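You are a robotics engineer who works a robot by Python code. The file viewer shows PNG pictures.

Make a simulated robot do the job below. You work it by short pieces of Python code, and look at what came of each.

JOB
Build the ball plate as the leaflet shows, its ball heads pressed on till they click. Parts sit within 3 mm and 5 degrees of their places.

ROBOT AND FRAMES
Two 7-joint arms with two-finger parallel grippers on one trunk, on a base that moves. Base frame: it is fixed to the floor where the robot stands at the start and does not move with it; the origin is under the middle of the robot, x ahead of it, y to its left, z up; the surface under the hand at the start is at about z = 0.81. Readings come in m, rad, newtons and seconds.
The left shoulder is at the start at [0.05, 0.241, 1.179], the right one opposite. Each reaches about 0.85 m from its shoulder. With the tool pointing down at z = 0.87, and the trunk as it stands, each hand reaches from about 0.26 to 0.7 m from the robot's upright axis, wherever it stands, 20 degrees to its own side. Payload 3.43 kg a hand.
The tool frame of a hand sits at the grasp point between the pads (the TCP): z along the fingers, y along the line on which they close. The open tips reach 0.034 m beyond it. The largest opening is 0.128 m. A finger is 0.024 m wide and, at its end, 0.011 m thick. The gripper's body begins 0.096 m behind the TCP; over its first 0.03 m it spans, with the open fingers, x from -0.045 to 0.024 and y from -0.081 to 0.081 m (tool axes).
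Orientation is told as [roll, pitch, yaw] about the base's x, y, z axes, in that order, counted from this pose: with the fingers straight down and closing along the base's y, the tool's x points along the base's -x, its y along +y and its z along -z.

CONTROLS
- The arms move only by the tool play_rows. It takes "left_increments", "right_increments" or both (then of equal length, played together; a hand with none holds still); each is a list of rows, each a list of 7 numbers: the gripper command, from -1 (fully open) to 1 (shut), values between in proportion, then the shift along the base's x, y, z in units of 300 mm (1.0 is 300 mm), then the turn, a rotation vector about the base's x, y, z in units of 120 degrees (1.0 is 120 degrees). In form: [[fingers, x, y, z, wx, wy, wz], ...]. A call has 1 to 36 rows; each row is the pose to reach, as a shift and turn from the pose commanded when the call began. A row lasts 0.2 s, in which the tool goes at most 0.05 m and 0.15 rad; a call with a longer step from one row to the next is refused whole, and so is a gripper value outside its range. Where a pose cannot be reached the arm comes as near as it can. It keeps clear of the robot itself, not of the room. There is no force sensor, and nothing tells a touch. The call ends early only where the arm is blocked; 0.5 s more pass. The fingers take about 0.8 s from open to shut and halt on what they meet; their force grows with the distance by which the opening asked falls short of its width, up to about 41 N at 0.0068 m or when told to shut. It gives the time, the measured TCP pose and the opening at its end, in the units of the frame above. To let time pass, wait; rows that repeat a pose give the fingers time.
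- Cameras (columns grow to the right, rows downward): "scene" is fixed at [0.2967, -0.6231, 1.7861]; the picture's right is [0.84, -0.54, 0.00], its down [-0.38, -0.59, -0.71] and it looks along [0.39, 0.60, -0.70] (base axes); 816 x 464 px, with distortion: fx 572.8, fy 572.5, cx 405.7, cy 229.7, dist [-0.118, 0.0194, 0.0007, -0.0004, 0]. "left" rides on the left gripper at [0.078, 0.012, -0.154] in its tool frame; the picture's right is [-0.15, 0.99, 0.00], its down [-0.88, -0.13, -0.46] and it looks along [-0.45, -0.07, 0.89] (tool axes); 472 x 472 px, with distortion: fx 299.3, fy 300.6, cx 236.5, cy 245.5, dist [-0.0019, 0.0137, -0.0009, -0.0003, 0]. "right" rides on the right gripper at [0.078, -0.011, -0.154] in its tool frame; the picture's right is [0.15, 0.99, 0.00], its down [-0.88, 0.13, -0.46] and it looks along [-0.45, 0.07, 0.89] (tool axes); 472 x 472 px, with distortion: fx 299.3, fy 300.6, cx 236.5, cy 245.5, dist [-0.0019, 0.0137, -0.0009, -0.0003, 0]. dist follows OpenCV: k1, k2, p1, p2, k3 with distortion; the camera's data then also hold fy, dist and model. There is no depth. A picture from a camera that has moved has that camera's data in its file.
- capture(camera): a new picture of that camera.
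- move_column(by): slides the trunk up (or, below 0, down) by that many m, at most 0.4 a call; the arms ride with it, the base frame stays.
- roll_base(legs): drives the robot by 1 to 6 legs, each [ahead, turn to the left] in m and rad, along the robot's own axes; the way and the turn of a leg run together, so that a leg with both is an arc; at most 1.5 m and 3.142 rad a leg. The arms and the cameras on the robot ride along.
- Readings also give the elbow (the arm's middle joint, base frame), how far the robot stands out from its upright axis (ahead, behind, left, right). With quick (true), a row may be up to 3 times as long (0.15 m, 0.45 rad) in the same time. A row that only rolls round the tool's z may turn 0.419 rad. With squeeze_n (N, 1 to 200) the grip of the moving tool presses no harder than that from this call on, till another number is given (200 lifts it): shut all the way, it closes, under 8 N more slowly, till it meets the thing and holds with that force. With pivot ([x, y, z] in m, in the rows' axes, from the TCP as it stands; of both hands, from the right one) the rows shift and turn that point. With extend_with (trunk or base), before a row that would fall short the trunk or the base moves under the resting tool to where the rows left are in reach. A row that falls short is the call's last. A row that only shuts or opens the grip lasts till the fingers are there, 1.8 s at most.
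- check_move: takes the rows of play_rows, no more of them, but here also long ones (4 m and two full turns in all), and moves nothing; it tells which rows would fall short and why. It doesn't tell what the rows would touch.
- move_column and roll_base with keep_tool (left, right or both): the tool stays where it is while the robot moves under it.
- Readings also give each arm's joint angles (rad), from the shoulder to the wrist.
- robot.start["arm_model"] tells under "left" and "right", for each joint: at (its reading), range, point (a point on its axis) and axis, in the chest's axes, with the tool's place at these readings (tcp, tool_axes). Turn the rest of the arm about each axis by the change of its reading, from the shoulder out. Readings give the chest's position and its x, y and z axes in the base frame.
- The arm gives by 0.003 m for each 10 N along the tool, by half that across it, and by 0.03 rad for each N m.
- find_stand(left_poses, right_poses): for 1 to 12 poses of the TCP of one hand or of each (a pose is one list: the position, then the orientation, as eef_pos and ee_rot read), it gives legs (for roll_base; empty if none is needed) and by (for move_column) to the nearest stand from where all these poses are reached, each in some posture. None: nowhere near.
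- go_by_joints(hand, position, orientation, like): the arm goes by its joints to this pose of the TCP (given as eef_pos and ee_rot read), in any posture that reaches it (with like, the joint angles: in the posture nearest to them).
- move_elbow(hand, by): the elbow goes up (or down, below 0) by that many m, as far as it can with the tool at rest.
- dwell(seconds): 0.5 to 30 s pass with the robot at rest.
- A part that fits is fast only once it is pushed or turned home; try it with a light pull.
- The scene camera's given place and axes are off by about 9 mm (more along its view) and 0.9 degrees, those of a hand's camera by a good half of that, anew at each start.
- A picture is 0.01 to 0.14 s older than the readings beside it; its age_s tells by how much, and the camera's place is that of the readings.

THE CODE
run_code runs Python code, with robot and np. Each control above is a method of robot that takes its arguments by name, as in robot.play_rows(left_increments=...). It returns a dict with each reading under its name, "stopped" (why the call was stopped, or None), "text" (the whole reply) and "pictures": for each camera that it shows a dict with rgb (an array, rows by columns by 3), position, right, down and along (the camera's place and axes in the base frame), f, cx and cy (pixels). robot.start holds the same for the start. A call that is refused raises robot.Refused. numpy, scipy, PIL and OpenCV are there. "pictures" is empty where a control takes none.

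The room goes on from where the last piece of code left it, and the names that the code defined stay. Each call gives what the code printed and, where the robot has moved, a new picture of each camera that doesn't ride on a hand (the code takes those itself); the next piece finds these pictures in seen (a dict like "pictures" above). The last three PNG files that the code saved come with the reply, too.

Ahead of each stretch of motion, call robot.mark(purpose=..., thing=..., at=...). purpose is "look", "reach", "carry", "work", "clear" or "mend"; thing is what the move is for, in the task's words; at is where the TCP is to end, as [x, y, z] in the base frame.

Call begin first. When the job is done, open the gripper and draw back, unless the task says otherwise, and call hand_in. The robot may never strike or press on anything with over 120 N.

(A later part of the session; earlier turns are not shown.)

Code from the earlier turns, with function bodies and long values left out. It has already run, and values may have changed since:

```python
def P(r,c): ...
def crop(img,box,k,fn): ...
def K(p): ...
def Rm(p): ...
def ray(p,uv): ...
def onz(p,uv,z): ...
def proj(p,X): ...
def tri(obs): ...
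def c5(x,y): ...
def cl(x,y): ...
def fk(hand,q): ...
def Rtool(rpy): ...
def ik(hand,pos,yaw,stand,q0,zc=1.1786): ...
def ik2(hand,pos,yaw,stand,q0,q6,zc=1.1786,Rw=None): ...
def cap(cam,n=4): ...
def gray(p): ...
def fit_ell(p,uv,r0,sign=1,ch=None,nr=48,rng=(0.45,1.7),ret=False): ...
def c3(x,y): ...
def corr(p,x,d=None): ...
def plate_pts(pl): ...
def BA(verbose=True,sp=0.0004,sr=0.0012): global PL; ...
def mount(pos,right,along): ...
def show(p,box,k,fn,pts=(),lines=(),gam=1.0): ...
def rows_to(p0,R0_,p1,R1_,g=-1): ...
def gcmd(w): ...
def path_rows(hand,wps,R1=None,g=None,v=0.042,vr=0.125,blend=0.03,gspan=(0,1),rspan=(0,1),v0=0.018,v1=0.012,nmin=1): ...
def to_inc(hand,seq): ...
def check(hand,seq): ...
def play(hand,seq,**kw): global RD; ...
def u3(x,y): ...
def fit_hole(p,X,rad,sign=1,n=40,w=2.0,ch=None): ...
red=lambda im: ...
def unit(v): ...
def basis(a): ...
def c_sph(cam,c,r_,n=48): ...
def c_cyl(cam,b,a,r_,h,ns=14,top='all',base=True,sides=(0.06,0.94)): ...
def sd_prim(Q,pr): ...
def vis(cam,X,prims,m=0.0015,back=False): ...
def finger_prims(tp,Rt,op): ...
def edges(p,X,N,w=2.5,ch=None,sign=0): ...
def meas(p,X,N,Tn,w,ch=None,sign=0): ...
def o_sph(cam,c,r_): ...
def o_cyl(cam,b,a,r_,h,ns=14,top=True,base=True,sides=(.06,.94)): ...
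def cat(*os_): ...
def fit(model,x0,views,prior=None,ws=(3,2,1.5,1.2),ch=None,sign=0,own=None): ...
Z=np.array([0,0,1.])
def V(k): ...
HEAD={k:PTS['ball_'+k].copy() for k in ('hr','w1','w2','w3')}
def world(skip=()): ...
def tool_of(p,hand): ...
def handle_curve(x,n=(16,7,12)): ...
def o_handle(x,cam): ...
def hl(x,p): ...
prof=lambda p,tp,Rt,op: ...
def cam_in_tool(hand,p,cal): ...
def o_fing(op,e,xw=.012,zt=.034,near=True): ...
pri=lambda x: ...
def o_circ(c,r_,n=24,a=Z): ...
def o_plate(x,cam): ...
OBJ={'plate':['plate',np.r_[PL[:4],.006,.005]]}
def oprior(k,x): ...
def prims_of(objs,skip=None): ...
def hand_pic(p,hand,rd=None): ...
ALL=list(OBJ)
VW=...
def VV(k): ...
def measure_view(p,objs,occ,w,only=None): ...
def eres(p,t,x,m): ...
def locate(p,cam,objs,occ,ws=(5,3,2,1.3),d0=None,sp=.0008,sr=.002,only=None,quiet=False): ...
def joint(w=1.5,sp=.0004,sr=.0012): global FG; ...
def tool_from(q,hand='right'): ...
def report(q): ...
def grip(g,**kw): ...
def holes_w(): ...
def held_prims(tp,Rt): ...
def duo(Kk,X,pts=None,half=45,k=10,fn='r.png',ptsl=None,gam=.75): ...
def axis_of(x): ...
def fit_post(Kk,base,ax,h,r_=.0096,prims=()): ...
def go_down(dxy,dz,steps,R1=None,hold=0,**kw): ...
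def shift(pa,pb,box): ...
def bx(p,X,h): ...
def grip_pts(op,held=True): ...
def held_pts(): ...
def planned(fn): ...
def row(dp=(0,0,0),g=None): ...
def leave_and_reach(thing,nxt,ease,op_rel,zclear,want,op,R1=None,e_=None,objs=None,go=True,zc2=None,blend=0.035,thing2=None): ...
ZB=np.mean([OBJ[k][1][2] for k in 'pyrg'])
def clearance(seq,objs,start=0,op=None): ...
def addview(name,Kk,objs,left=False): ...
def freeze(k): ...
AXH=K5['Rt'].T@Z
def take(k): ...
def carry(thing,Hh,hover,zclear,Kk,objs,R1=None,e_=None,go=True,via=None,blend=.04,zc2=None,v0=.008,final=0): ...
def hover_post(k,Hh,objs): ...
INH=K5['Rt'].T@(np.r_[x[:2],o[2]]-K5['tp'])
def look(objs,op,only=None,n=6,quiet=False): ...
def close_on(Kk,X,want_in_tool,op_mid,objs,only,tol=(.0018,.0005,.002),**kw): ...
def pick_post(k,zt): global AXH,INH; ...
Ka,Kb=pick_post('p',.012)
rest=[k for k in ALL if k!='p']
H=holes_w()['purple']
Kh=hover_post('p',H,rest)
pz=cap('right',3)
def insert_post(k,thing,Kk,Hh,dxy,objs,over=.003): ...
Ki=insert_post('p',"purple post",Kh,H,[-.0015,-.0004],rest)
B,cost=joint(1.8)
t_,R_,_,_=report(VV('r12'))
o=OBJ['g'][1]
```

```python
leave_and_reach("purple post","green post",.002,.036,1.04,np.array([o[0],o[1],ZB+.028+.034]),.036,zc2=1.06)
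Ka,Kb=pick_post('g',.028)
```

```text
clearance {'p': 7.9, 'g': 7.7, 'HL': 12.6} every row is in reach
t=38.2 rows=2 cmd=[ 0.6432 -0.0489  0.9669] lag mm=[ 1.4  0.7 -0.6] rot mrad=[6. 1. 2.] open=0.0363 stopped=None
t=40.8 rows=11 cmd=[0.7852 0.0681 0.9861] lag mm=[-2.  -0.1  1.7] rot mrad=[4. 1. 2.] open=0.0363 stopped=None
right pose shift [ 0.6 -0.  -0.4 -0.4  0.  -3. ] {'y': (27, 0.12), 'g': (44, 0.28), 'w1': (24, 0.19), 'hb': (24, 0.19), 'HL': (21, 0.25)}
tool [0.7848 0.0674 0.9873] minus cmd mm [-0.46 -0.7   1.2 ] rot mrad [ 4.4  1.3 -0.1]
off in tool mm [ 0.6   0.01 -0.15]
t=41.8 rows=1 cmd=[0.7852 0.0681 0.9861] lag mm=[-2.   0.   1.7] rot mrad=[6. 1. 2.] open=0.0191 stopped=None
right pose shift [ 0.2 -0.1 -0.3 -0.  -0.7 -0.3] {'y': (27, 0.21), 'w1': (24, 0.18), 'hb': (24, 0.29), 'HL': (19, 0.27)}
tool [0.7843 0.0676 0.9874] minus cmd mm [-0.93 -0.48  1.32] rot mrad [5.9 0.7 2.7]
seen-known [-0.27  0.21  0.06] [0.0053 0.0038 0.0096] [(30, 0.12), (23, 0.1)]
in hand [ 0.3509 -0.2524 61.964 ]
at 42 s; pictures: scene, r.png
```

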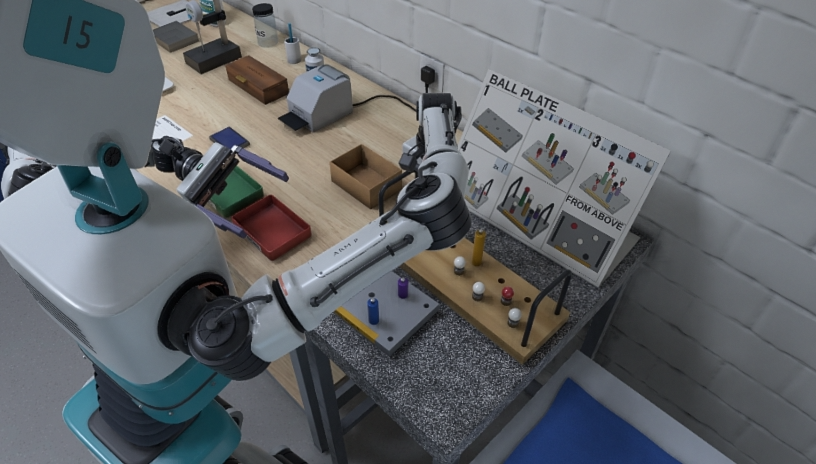

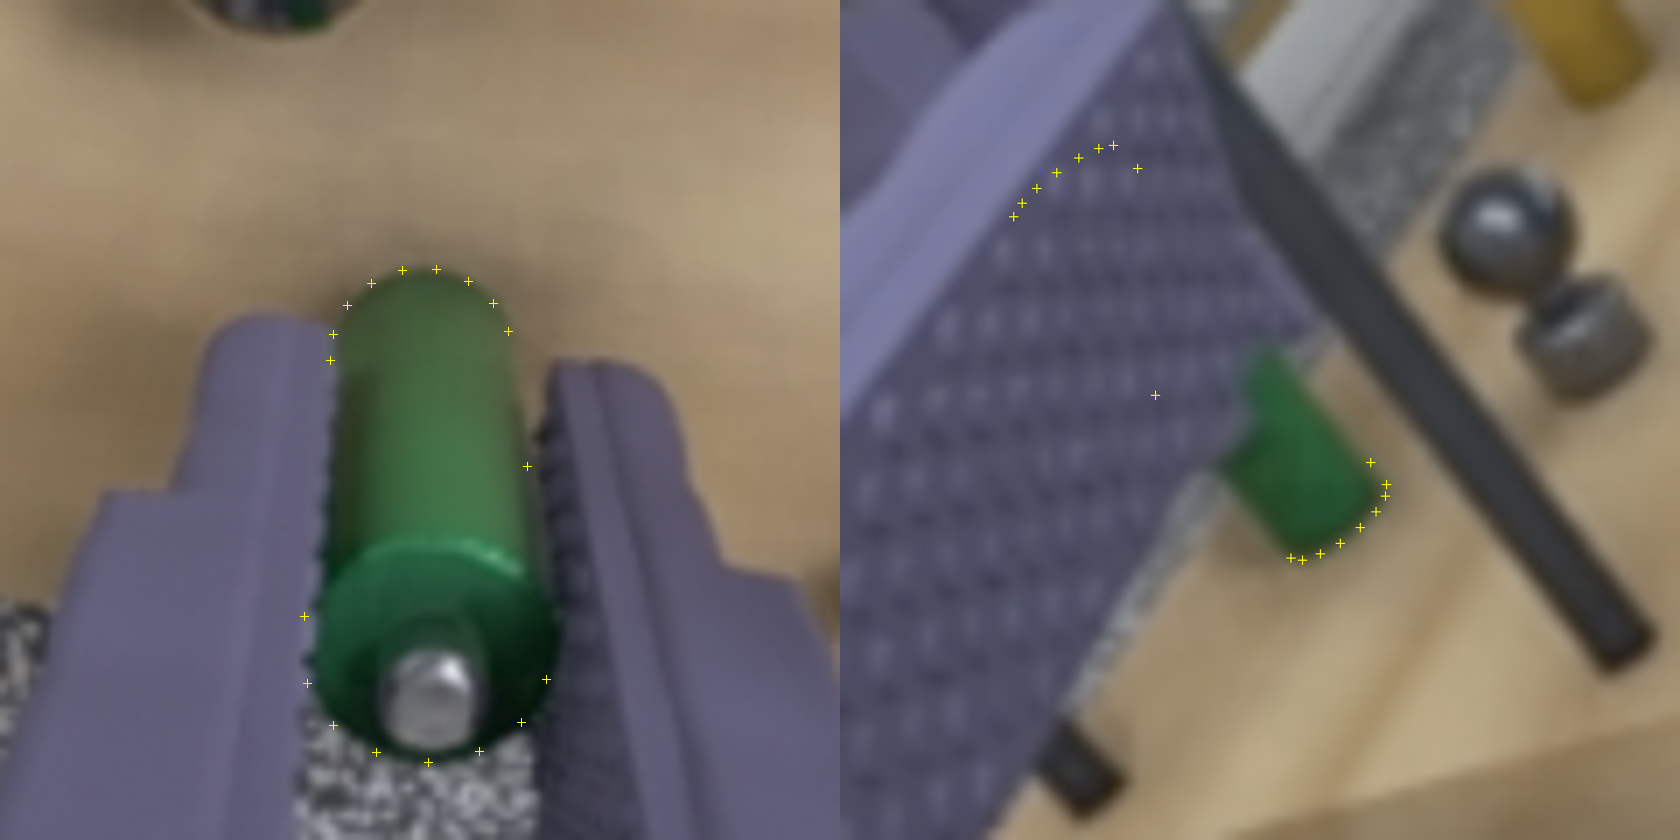

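```python
INH[1]=.0001
take('g'); HELD=[('c',INH-AXH*.013,AXH,.0097,.013+.079)]; rest=[k for k in ALL if k!='g']
H=holes_w()['green']; EP=np.array([0.0003,-0.0003,0.000])
carry("green post",H,.021,1.065,Kb,rest)
Kh=hover_post('g',H,rest)
```

```text
clearance {} every row is in reach
t=44.7 rows=12 cmd=[0.6185 0.0373 1.0042] lag mm=[-0.   0.8  1.1] rot mrad=[4. 1. 2.] open=0.0191 stopped=None
right pose shift [ 0.2  0.4 -0.  -0.8  0.4 -0.7] {'plate': (80, 0.22), 'b': (49, 0.19), 'p': (45, 0.4), 'r': (50, 0.2)}
tool [0.6179 0.0374 1.0048] minus cmd mm [-0.66  0.1   0.65] rot mrad [3.4 1.5 1.3]
by grip: base-hole [-1.01  0.25 21.65] axis [0.0008 0.0025 1.    ]
seen: base-hole [-0.73  0.11 22.47] [-0.0117  0.0006  0.0099] [(26, 0.1), (36, 0.25)]
pin [-0.83  0.04  9.16] 0.0052564552377803945 [(21, 0.26)]
at 45 s; pictures: scene, r.png
```

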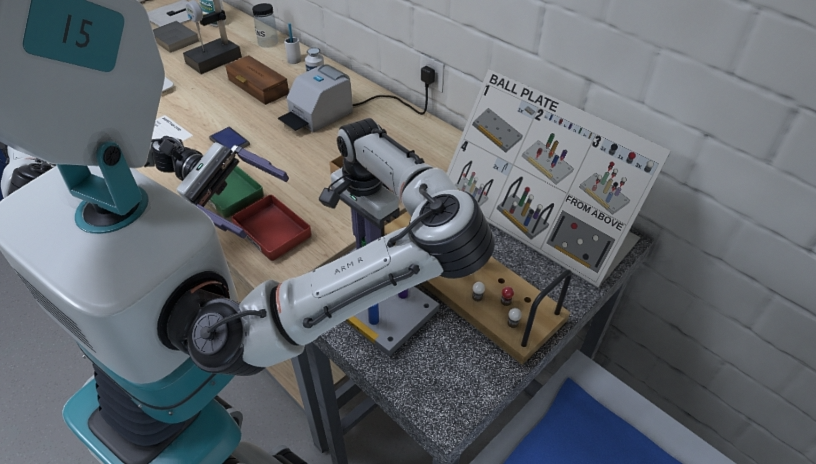

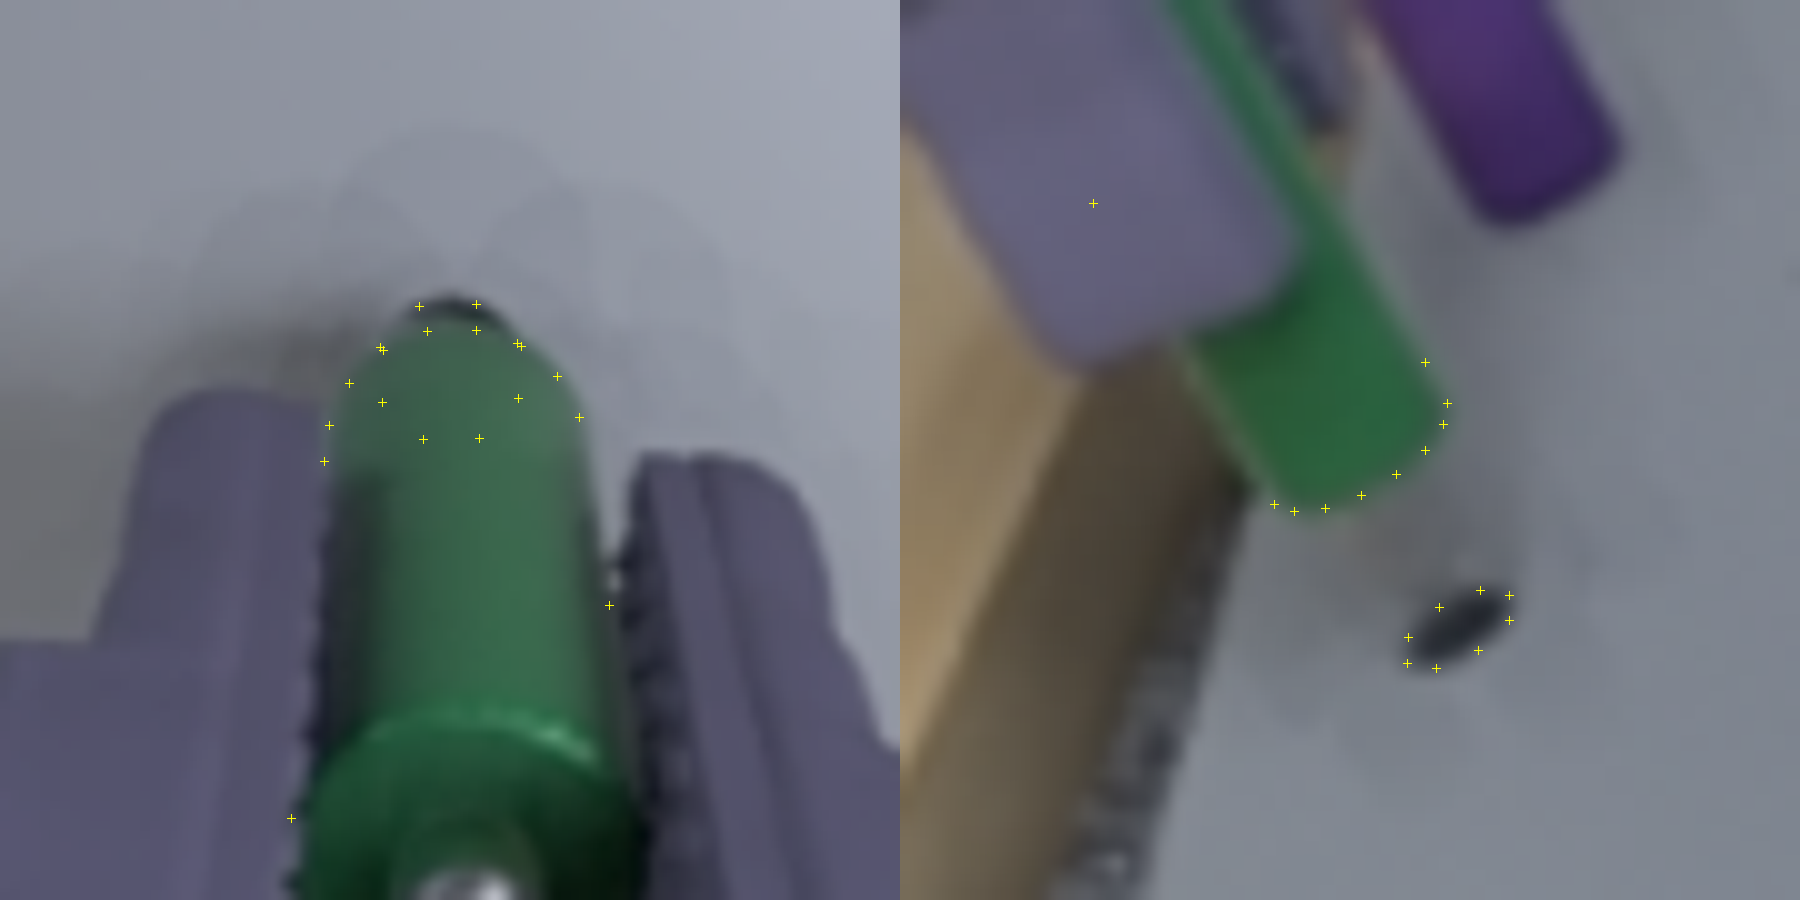

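```python
Ki=insert_post('g',"green post",Kh,H,[.0008,-.0001],rest)
OBJ['g'][1][:3]=H+Z*.0004; HELDk=HELD; HELD=[]
o=OBJ['y'][1]
leave_and_reach("green post","yellow post",.003,.036,1.06,np.array([o[0],o[1],ZB+.040+.034]),.036,zc2=1.075,go=False)
```

```text
t=46.1 rows=6 cmd=[0.6193 0.0372 0.98  ] lag mm=[-0.1  0.3  2.7] rot mrad=[4. 1. 2.] open=0.0191 stopped=None
right pose shift [-0.3  0.1 -0.2  0.7 -0.2 -1.8] {'plate': (76, 0.22), 'b': (45, 0.1), 'p': (45, 0.5), 'r': (50, 0.2)}
tool [0.6187 0.0367 0.9832] minus cmd mm [-0.61 -0.45  3.19] rot mrad [3.9 1.6 0.9]
by grip: base-hole [-0.17 -0.37  0.04]
clearance {'y': 6.0, 'g': 6.4} every row is in reach
at 46 s; pictures: scene, r.png
```

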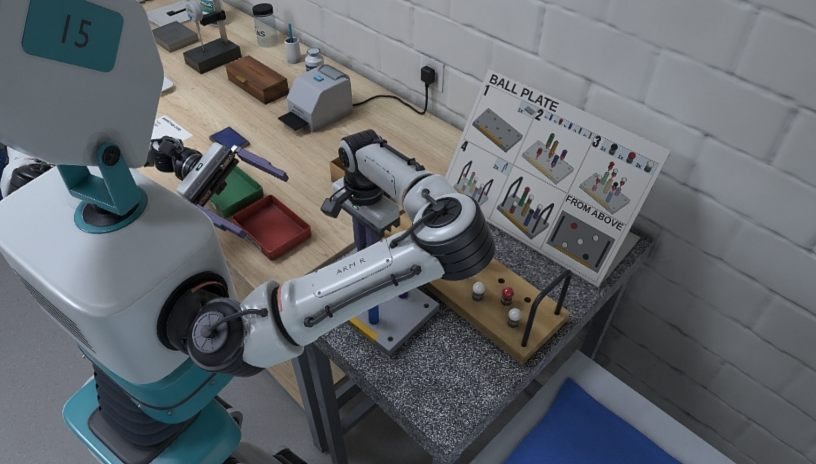

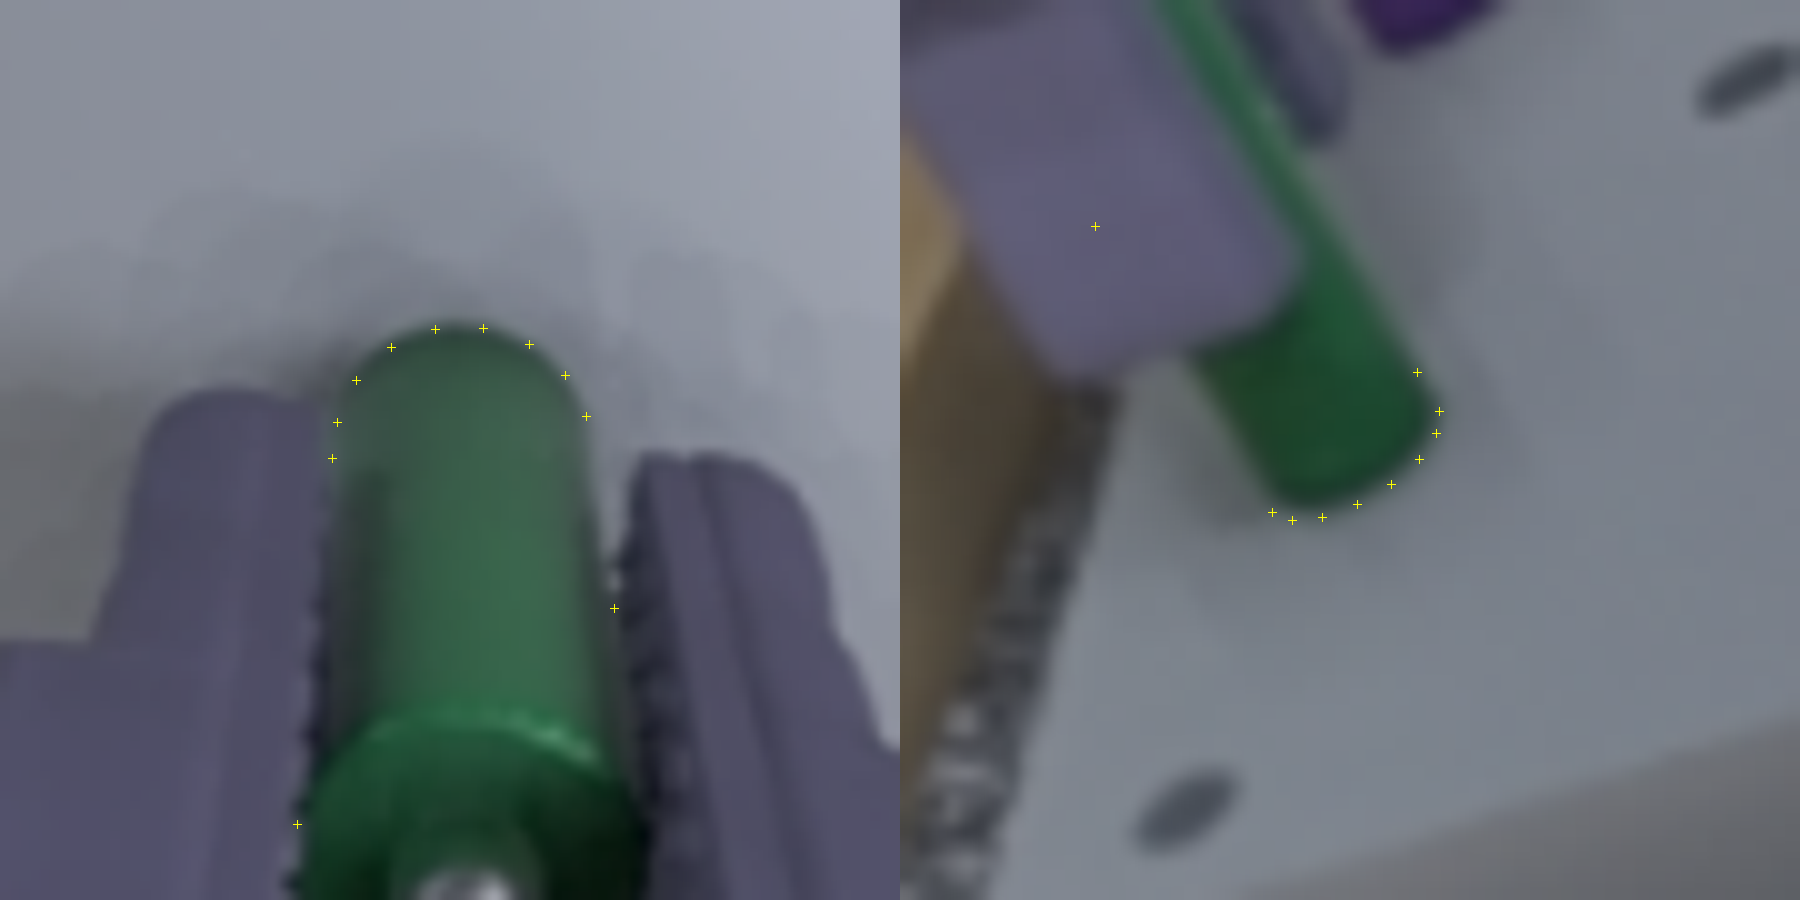

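```python
addview('r13',Kh,['plate','b','r','p']); addview('l13',Ka,['plate','b','r','p'],left=True)
leave_and_reach("green post","yellow post",.003,.036,1.068,np.array([o[0],o[1],ZB+.040+.034]),.036,zc2=1.085)
Ka,Kb=pick_post('y',.040)
```

```text
clearance {'y': 7.5, 'g': 7.1} every row is in reach
t=46.8 rows=2 cmd=[0.6193 0.0372 0.983 ] lag mm=[ 0.1  0.3 -0.5] rot mrad=[ 2.  3. -0.] open=0.0361 stopped=None
t=49.7 rows=12 cmd=[ 0.812  -0.0592  0.9981] lag mm=[-0.7  1.3 -1.3] rot mrad=[ 4.  1. -0.] open=0.0361 stopped=None
right pose shift [-0.2  0.1  0.1 -0.6 -0.   0.1] {'y': (45, 0.21), 'hr': (22, 0.3), 'w1': (24, 0.12), 'w2': (24, 0.12), 'w3': (9, 0.11), 'hb': (20, 0.25)}
tool [ 0.8109 -0.0583  0.9972] minus cmd mm [-1.06  0.92 -0.87] rot mrad [2.5 1.  1.2]
off in tool mm [ 0.34 -1.55 -2.16]
t=50.4 rows=2 cmd=[ 0.812  -0.0608  1.0003] lag mm=[-0.7  1.  -1.2] rot mrad=[ 4.  1. -0.] open=0.019 stopped=None
right pose shift [ 0.7  0.1 -0.3 -1.4 -0.2 -0.1] {'hr': (21, 0.3), 'w1': (24, 0.12), 'w2': (24, 0.11), 'w3': (11, 0.09), 'hb': (20, 0.26)}
tool [ 0.8112 -0.0604  0.9992] minus cmd mm [-0.81  0.36 -1.09] rot mrad [1.8 0.6 0.9]
seen-known [ 0.35 -0.84  0.16] [-0.0025  0.0075  0.0098] [(30, 0.15), (40, 0.2)]
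in hand [ 0.0516  0.198  73.7789]
at 50 s; pictures: scene, r.png
```

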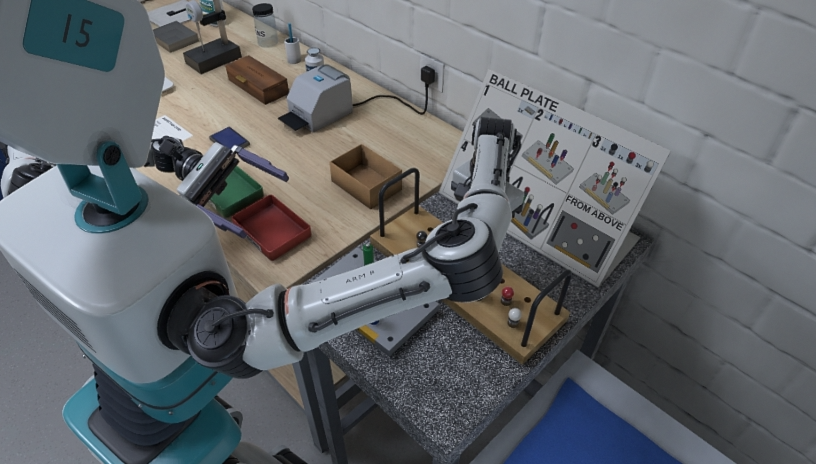

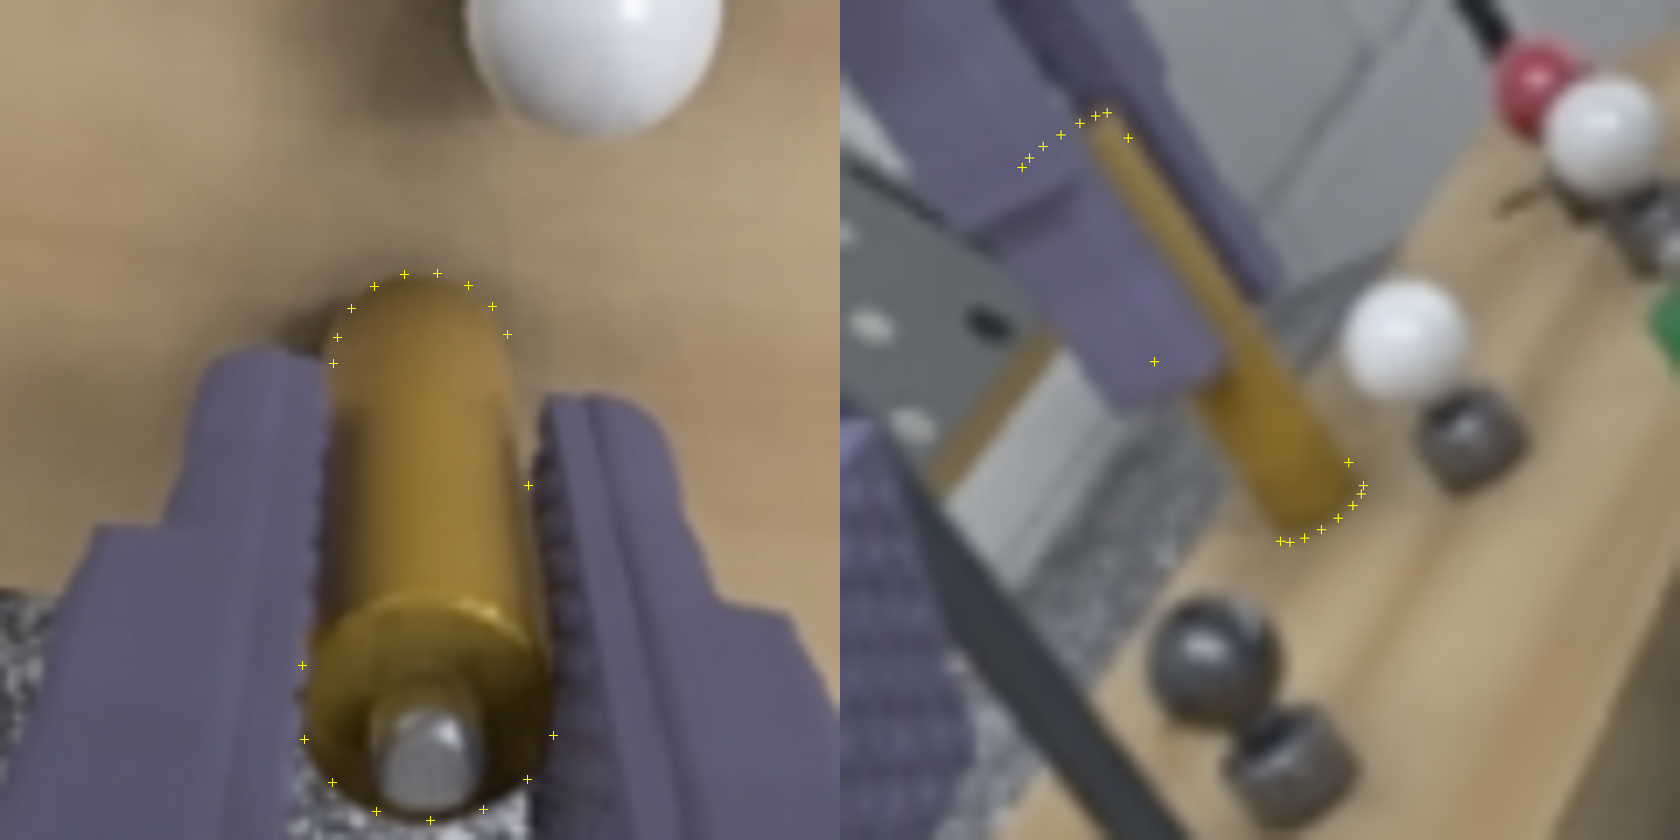

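```python
INH[1]=0.0
take('y'); HELD=[('c',INH-AXH*.013,AXH,.0097,.013+.094)]; rest=[k for k in ALL if k!='y']
H=holes_w()['yellow']; EP=np.array([0.0,-0.0002,0.0003])
carry("yellow post",H,.021,1.082,Kb,rest)
Kh=hover_post('y',H,rest)
```

```text
clearance {} every row is in reach
t=53.5 rows=13 cmd=[ 0.5929 -0.017   1.0157] lag mm=[ 0.5  0.8 -1.1] rot mrad=[ 4.  1. -0.] open=0.0188 stopped=None
right pose shift [-0.1 -0.4  0.2 -0.1  0.1 -0.1] {'plate': (64, 0.1), 'b': (46, 0.12), 'r': (47, 0.09)}
tool [ 0.593  -0.0165  1.0149] minus cmd mm [ 0.13  0.47 -0.76] rot mrad [3.4 2.  1.3]
by grip: base-hole [ 0.03  0.79 19.94] axis [ 0.0014 -0.0016  1.    ]
seen: base-hole [-0.39  0.55 21.14] [0.0016 0.0033 0.0096] [(30, 0.12), (26, 0.2)]
pin [-0.45  0.66  5.72] 0.005050329706940546 [(23, 0.21)]
at 53 s; pictures: scene, r.png
```

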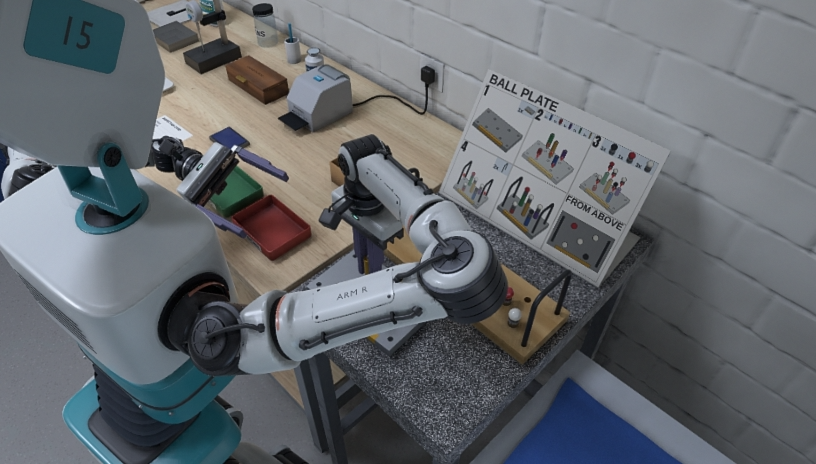

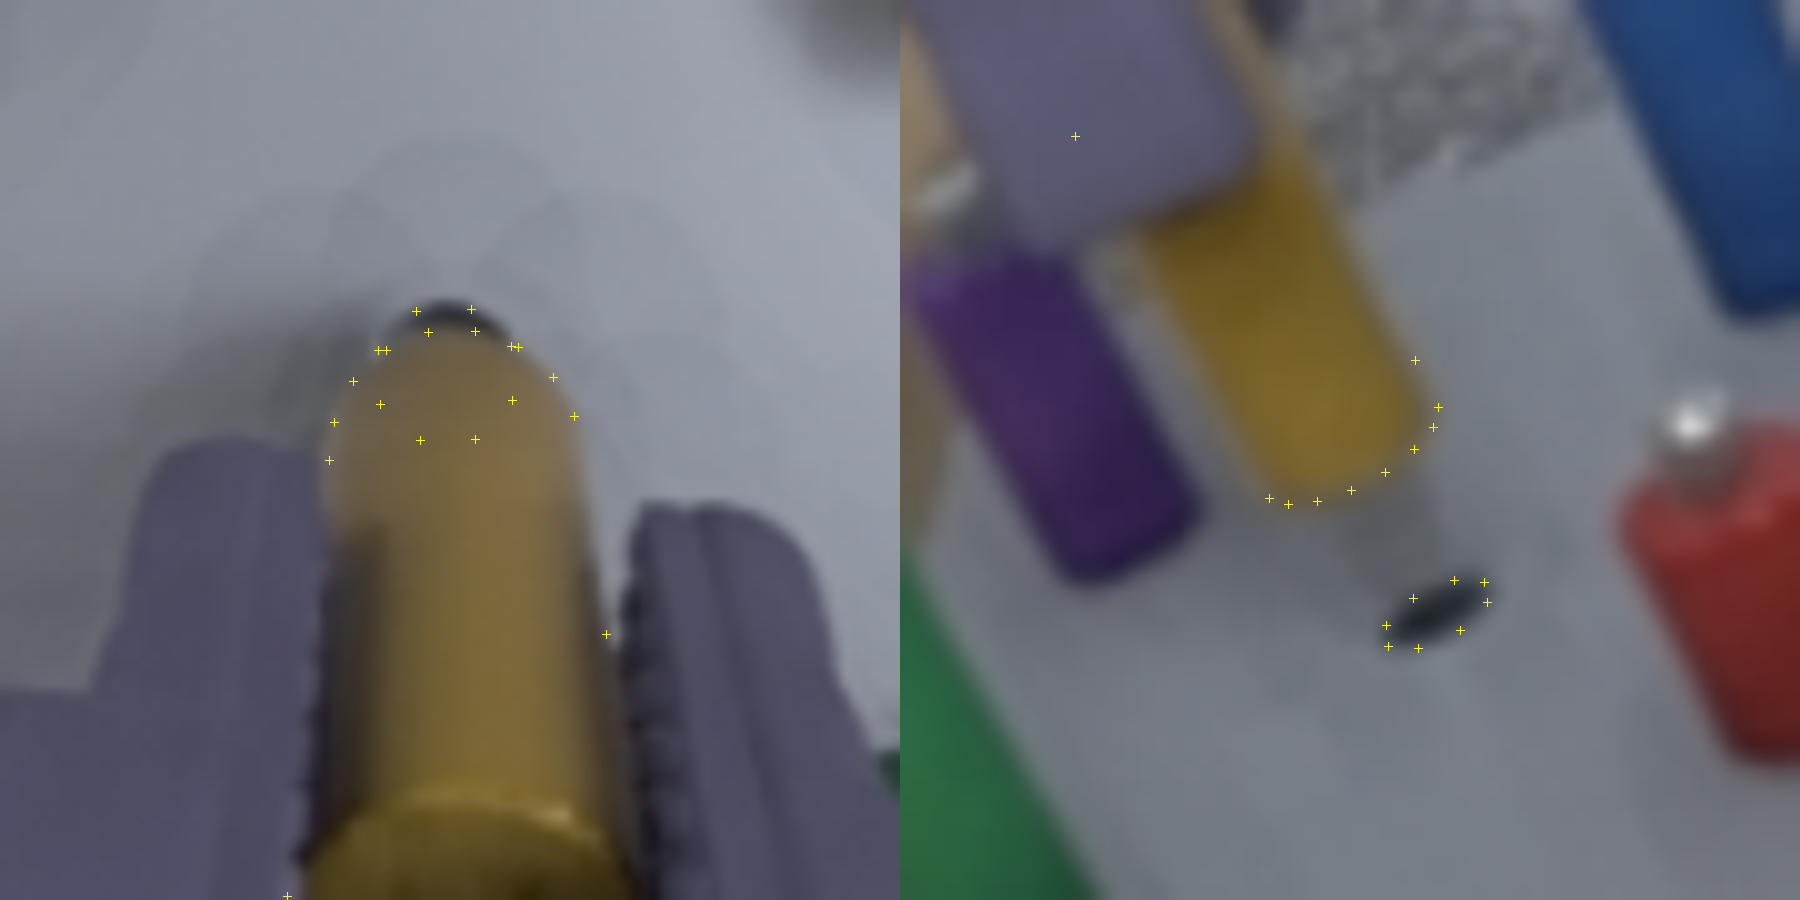

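```python
Ki=insert_post('y',"yellow post",Kh,H,[.0002,-.0006],rest,over=.004)
OBJ['y'][1][:3]=H+Z*.0004; HELD=[]
addview('r14',Kh,['plate','b','r']); addview('l14',Ka,['plate','b','r','p','g'],left=True)
B,cost=joint(1.6); print(cost)
for k,n in dict(b='blue',r='red',p='purple',g='green').items(): print(k,((OBJ[k][1][:3]-holes_w()[n])*1000).round(2),OBJ[k][1][3:])
print(OBJ['plate'][1]); ZB=np.mean([OBJ[k+'0'][1][2] for k in 'bpyrg']); print(ZB,[OBJ[k][1].round(4) for k in HEAD])
EB=np.array([-0.0007,0.0,0.0003])
o=OBJ['hb'][1]
leave_and_reach("yellow post","black ball head",.003,.036,1.08,o[:3]+Z*.018,.038,zc2=1.06,go=False)
```

```text
t=55.0 rows=6 cmd=[ 0.5931 -0.0176  0.9922] lag mm=[-1.2 -0.6  1.5] rot mrad=[ 8. -1. -1.] open=0.0188 stopped=None
right pose shift [ 0.8  0.1  0.4 -0.  -0.2  0.4] {'plate': (64, 0.19), 'b': (47, 0.1), 'r': (47, 0.1)}
tool [ 0.5925 -0.0181  0.9944] minus cmd mm [-0.61 -0.52  2.2 ] rot mrad [ 8.1 -1.6  0.8]
by grip: base-hole [-0.25 -0.46 -0.55]
957.6174057239148
b [-0.35 -0.04  0.51] [0.0541 0.0098]
r [-0.31 -0.28  0.63] [0.0239 0.0098]
p [-0.21  0.8   0.53] [0.0398 0.0095]
g [-0.18 -0.12  0.34] [0.0696 0.0094]
[ 0.5928 -0.0175  0.9212  0.2868  0.0061  0.0052]
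0.9256219592095961 [array([ 0.7992, -0.1689,  0.9526,  0.0113]), array([ 0.7665, -0.0607,  0.9534,  0.0114]), array([ 0.7598, -0.1314,  0.9532,  0.0114]), array([ 0.7784, -0.2152,  0.9533,  0.0114]), array([0.7425, 0.0382, 0.9531, 0.0109])]
clearance {'y': 7.9, 'g': 19.1, 'hb': 7.7, 'HL': 9.2} every row is in reach
at 55 s; pictures: scene, r.png
```

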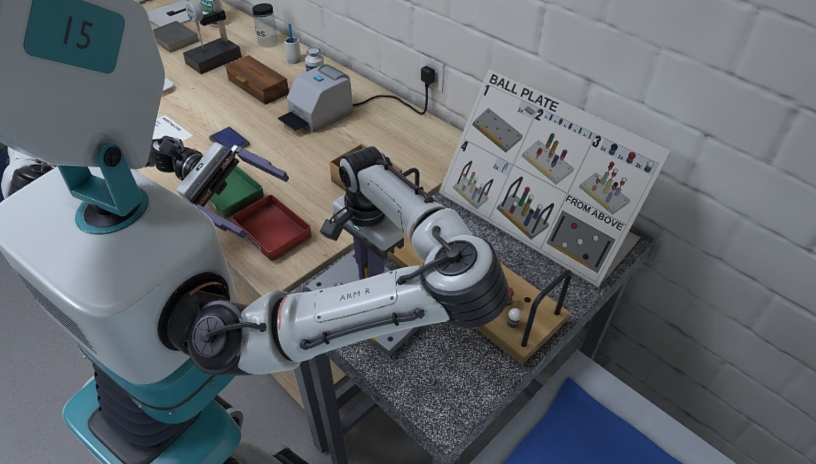

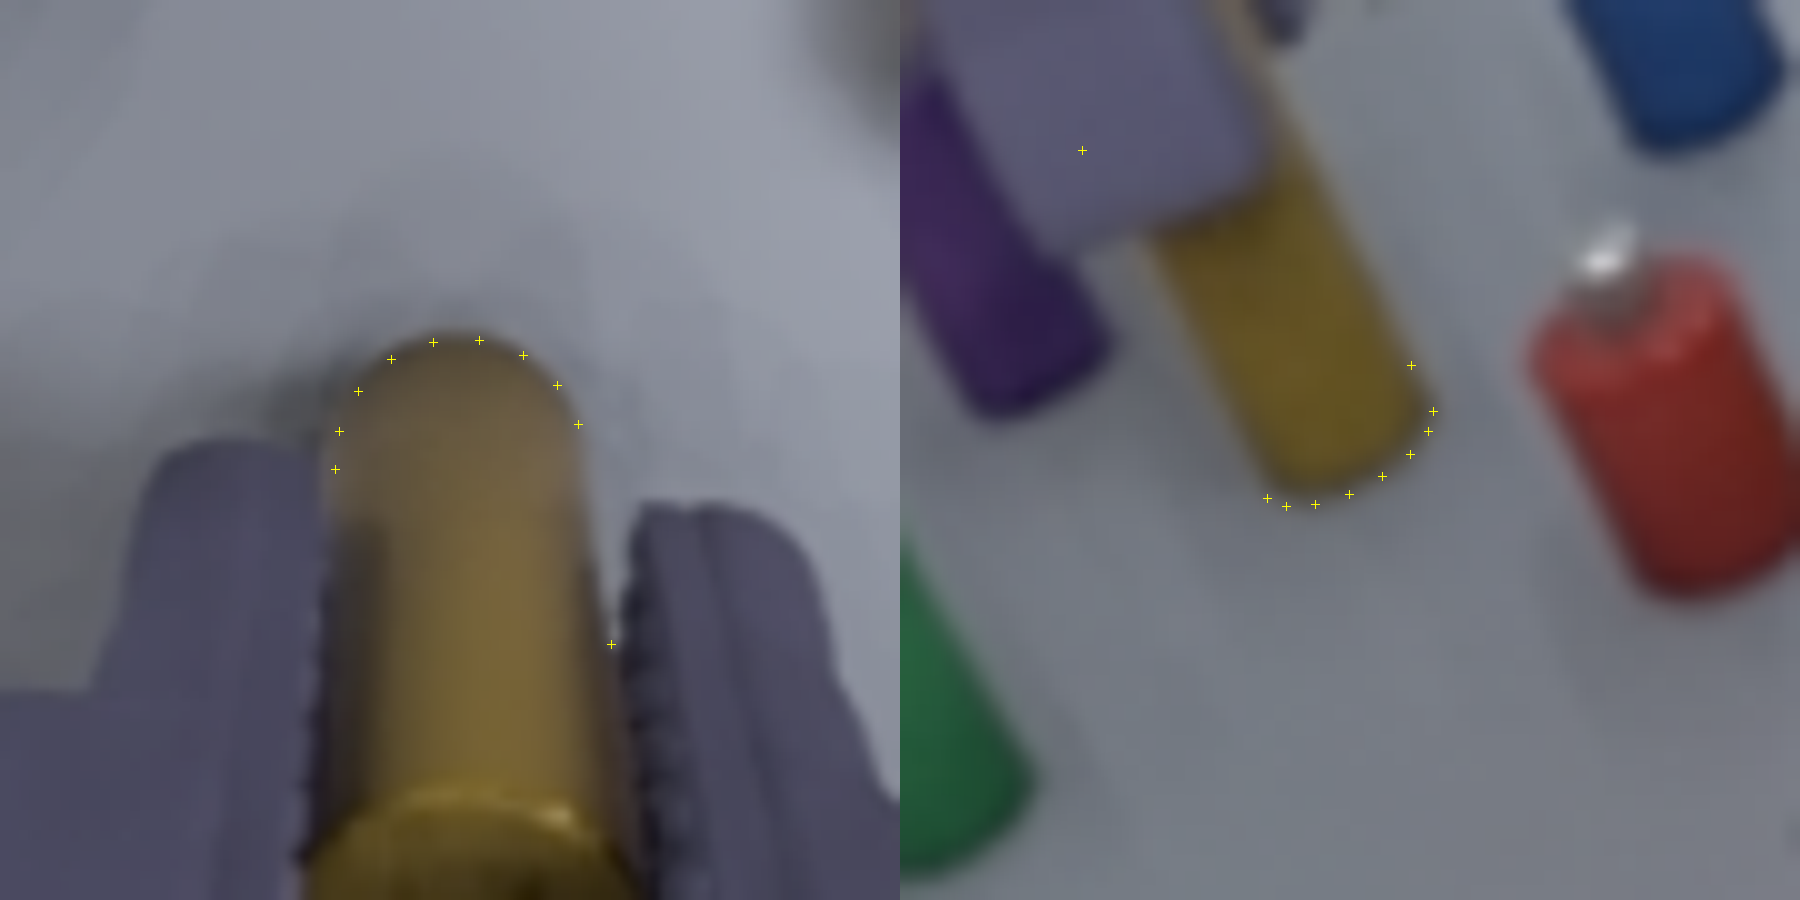

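```python
leave_and_reach("yellow post","black ball head",.003,.036,1.08,o[:3]+Z*.018,.038,zc2=1.06)
Ka=look(ALL,.038); print('ball in tool',Ka['Rt'].T@(o[:3]-Ka['tp'])*1000)
def head_pts(c,ax=Z): return lambda cam:np.r_[o_sph(cam,c,.0112)[0][::4],o_cyl(cam,c-ax*.0277,ax,.0095,.012,ns=2,top=False)[0][::2]]
duo(Ka,o[:3]-Z*.008,head_pts(o[:3]),half=50,k=9); show(Ka['ql'],(140,130,340,300),6,'l.png',gam=.8)
```

```text
clearance {'y': 7.9, 'g': 19.1, 'hb': 7.7, 'HL': 9.2} every row is in reach
t=55.8 rows=2 cmd=[ 0.5931 -0.0176  0.9952] lag mm=[-1.1 -0.6  0.2] rot mrad=[ 8. -1. -1.] open=0.0361 stopped=None
t=58.6 rows=11 cmd=[0.7432 0.0382 0.9708] lag mm=[-0.3 -1.8  0.5] rot mrad=[ 0. -3.  3.] open=0.0381 stopped=None
right pose shift [-0.1 -0.1  0.6 -1.5 -0.1 -0.7] {'plate': (21, 0.22), 'g': (11, 0.45), 'w1': (24, 0.11), 'hb': (22, 0.36), 'HL': (15, 0.37)}
tool [0.7425 0.0364 0.9721] minus cmd mm [-0.72 -1.77  1.23] rot mrad [-0.9 -2.5  3.2]
ball in tool [-0.3856  1.8524 18.917 ]
at 59 s; pictures: scene, r.png, l.png
```

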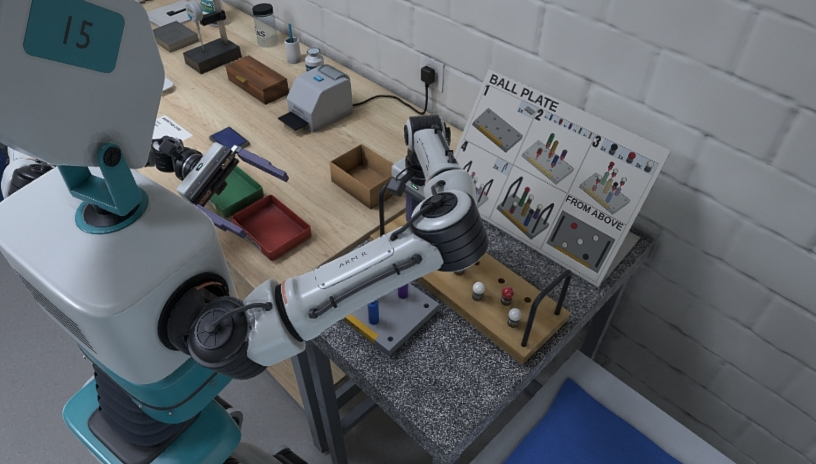

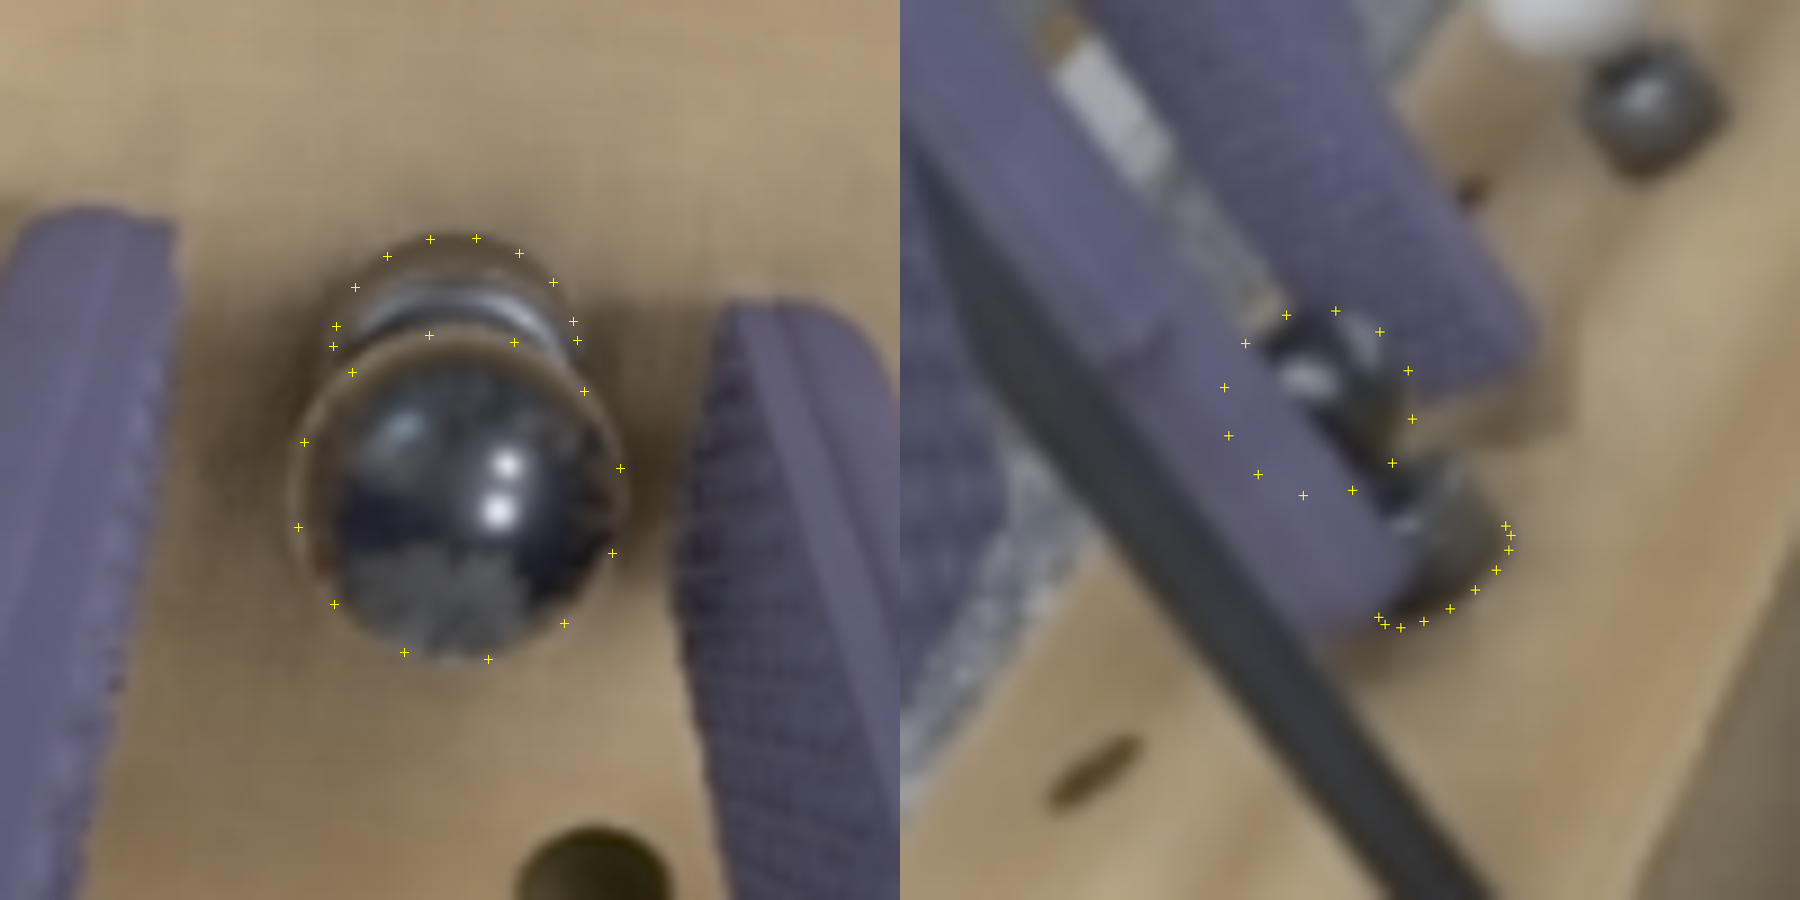

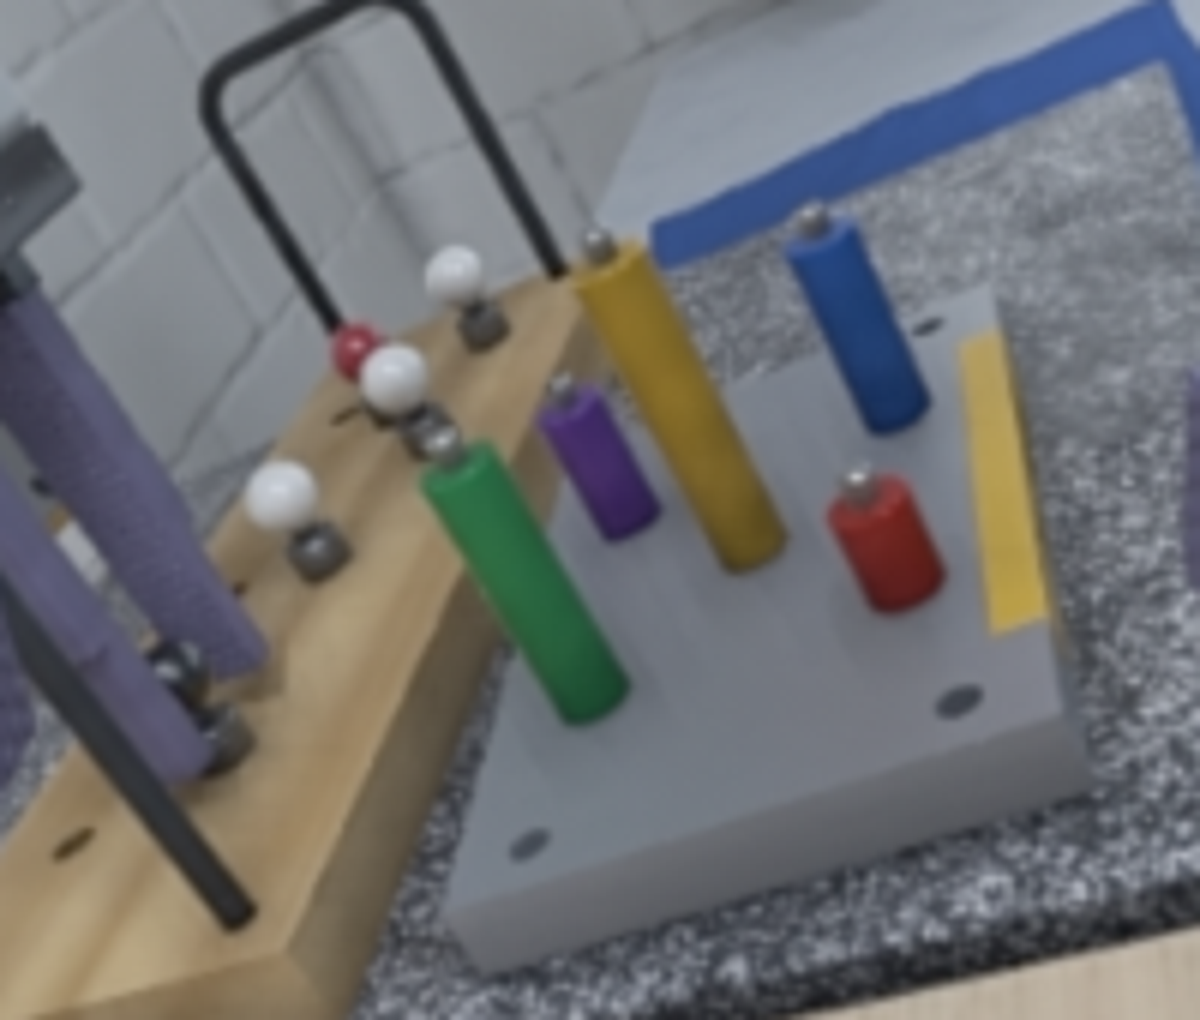

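```python
addview('l15',Ka,['plate','b','r','p','g','y'],left=True)
BH=0.0277
def fit_head(Kk,c,ax=Z,prims=(),usel=True,zs=.0007):
    """ball centre and axis of a head; own ball hides part of the socket"""
    fp=finger_prims(Kk['tp'],Kk['Rt'],Kk['op']+.001)
    def model(x,cam):
        a=axis_of(x); return cat(o_sph(cam,x[:3],x[5]),o_cyl(cam,x[:3]-a*BH,a,x[6],.011,ns=5,top=False,sides=(.1,.9)))
    def own(x,cam,X):
        v=vis(cam,X,[('s',x[:3],x[5])],m=.0012); v[:48]=True; return v
    x0=np.r_[c,ax[:2],.0113,.0096]
    views=[(Kk['q'],fp+list(prims))]+([(Kk['ql'],fp+VW['l3']['occ']+list(prims))] if usel else [])
    x,info,M=fit(model,x0,views,prior=lambda x:(x-x0)/np.array([.002,.002,zs,.04,.04,.0002,.00015]),ws=(2.5,1.5,1.2),own=own)
    return x,info
def pick_head(k,Ka,zt=.018):
    global INH,AXH
    o=OBJ[k][1]; others=[j for j in ALL if j!=k]; K_=Ka
    off=K_['Rt'].T@(o[:3]-K_['tp'])-[0,0.0001,zt]; print('off',(off*1000).round(2)); assert np.linalg.norm(off)<.005
    if abs(off[1])>.0004 or abs(off[0])>.002 or abs(off[2])>.002:
        play('right',planned([row(K_['Rt']@(off*[1,.9,1]),gcmd(.029))])); K_=look(ALL,.029,quiet=True)
        off=K_['Rt'].T@(o[:3]-K_['tp'])-[0,0.0001,zt]; print('off',(off*1000).round(2))
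    play('right',planned([row(K_['Rt']@(off*[0,.8,0]) if abs(off[1])>.0005 else (0,0,0),g=1)]))
    Kb=look(ALL,RD['right_opening'],only=others)
    x,info=fit_head(Kb,o[:3],prims=prims_of(others),zs=.0002); print('seen-known',((x[:3]-o[:3])*1000).round(2),x[3:],info)
    INH=Kb['Rt'].T@(np.r_[x[:2],o[2]]-Kb['tp']); AXH=Kb['Rt'].T@axis_of(x); print('in hand',INH*1000,AXH)
    duo(Kb,o[:3]-Z*.008,head_pts(x[:3],axis_of(x))); return Kb
Kb=pick_head('hb',Ka)
```

```text
off [-0.39  1.75  0.92]
t=59.4 rows=1 cmd=[0.7433 0.0398 0.9699] lag mm=[-1.4 -1.4 -0.3] rot mrad=[ 0. -3.  3.] open=0.0291 stopped=None
tool [0.742  0.0384 0.9709] minus cmd mm [-1.21 -1.44  1.04] rot mrad [-0.5 -2.5  2.9]
off [-0.41 -0.26 -0.19]
t=60.2 rows=1 cmd=[0.7433 0.0398 0.9699] lag mm=[-1.4 -1.4 -0.4] rot mrad=[ 0. -3.  3.] open=0.0209 stopped=None
right pose shift [ 0.  -0.   0.8 -0.5 -0.1 -1.1] {'plate': (19, 0.37), 'g': (10, 0.64), 'w1': (24, 0.11), 'HL': (15, 0.5)}
tool [0.742  0.0384 0.9709] minus cmd mm [-1.22 -1.41  0.96] rot mrad [-0.5 -2.4  3.1]
seen-known [-0.46  0.14  0.02] [-0.0023 -0.0021  0.0113  0.0096] [(42, 0.2), (30, 0.29)]
in hand [ 0.0103  0.0507 17.7284] [ 0.0014 -0.0082 -1.    ]
at 60 s; pictures: scene, r.png
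```

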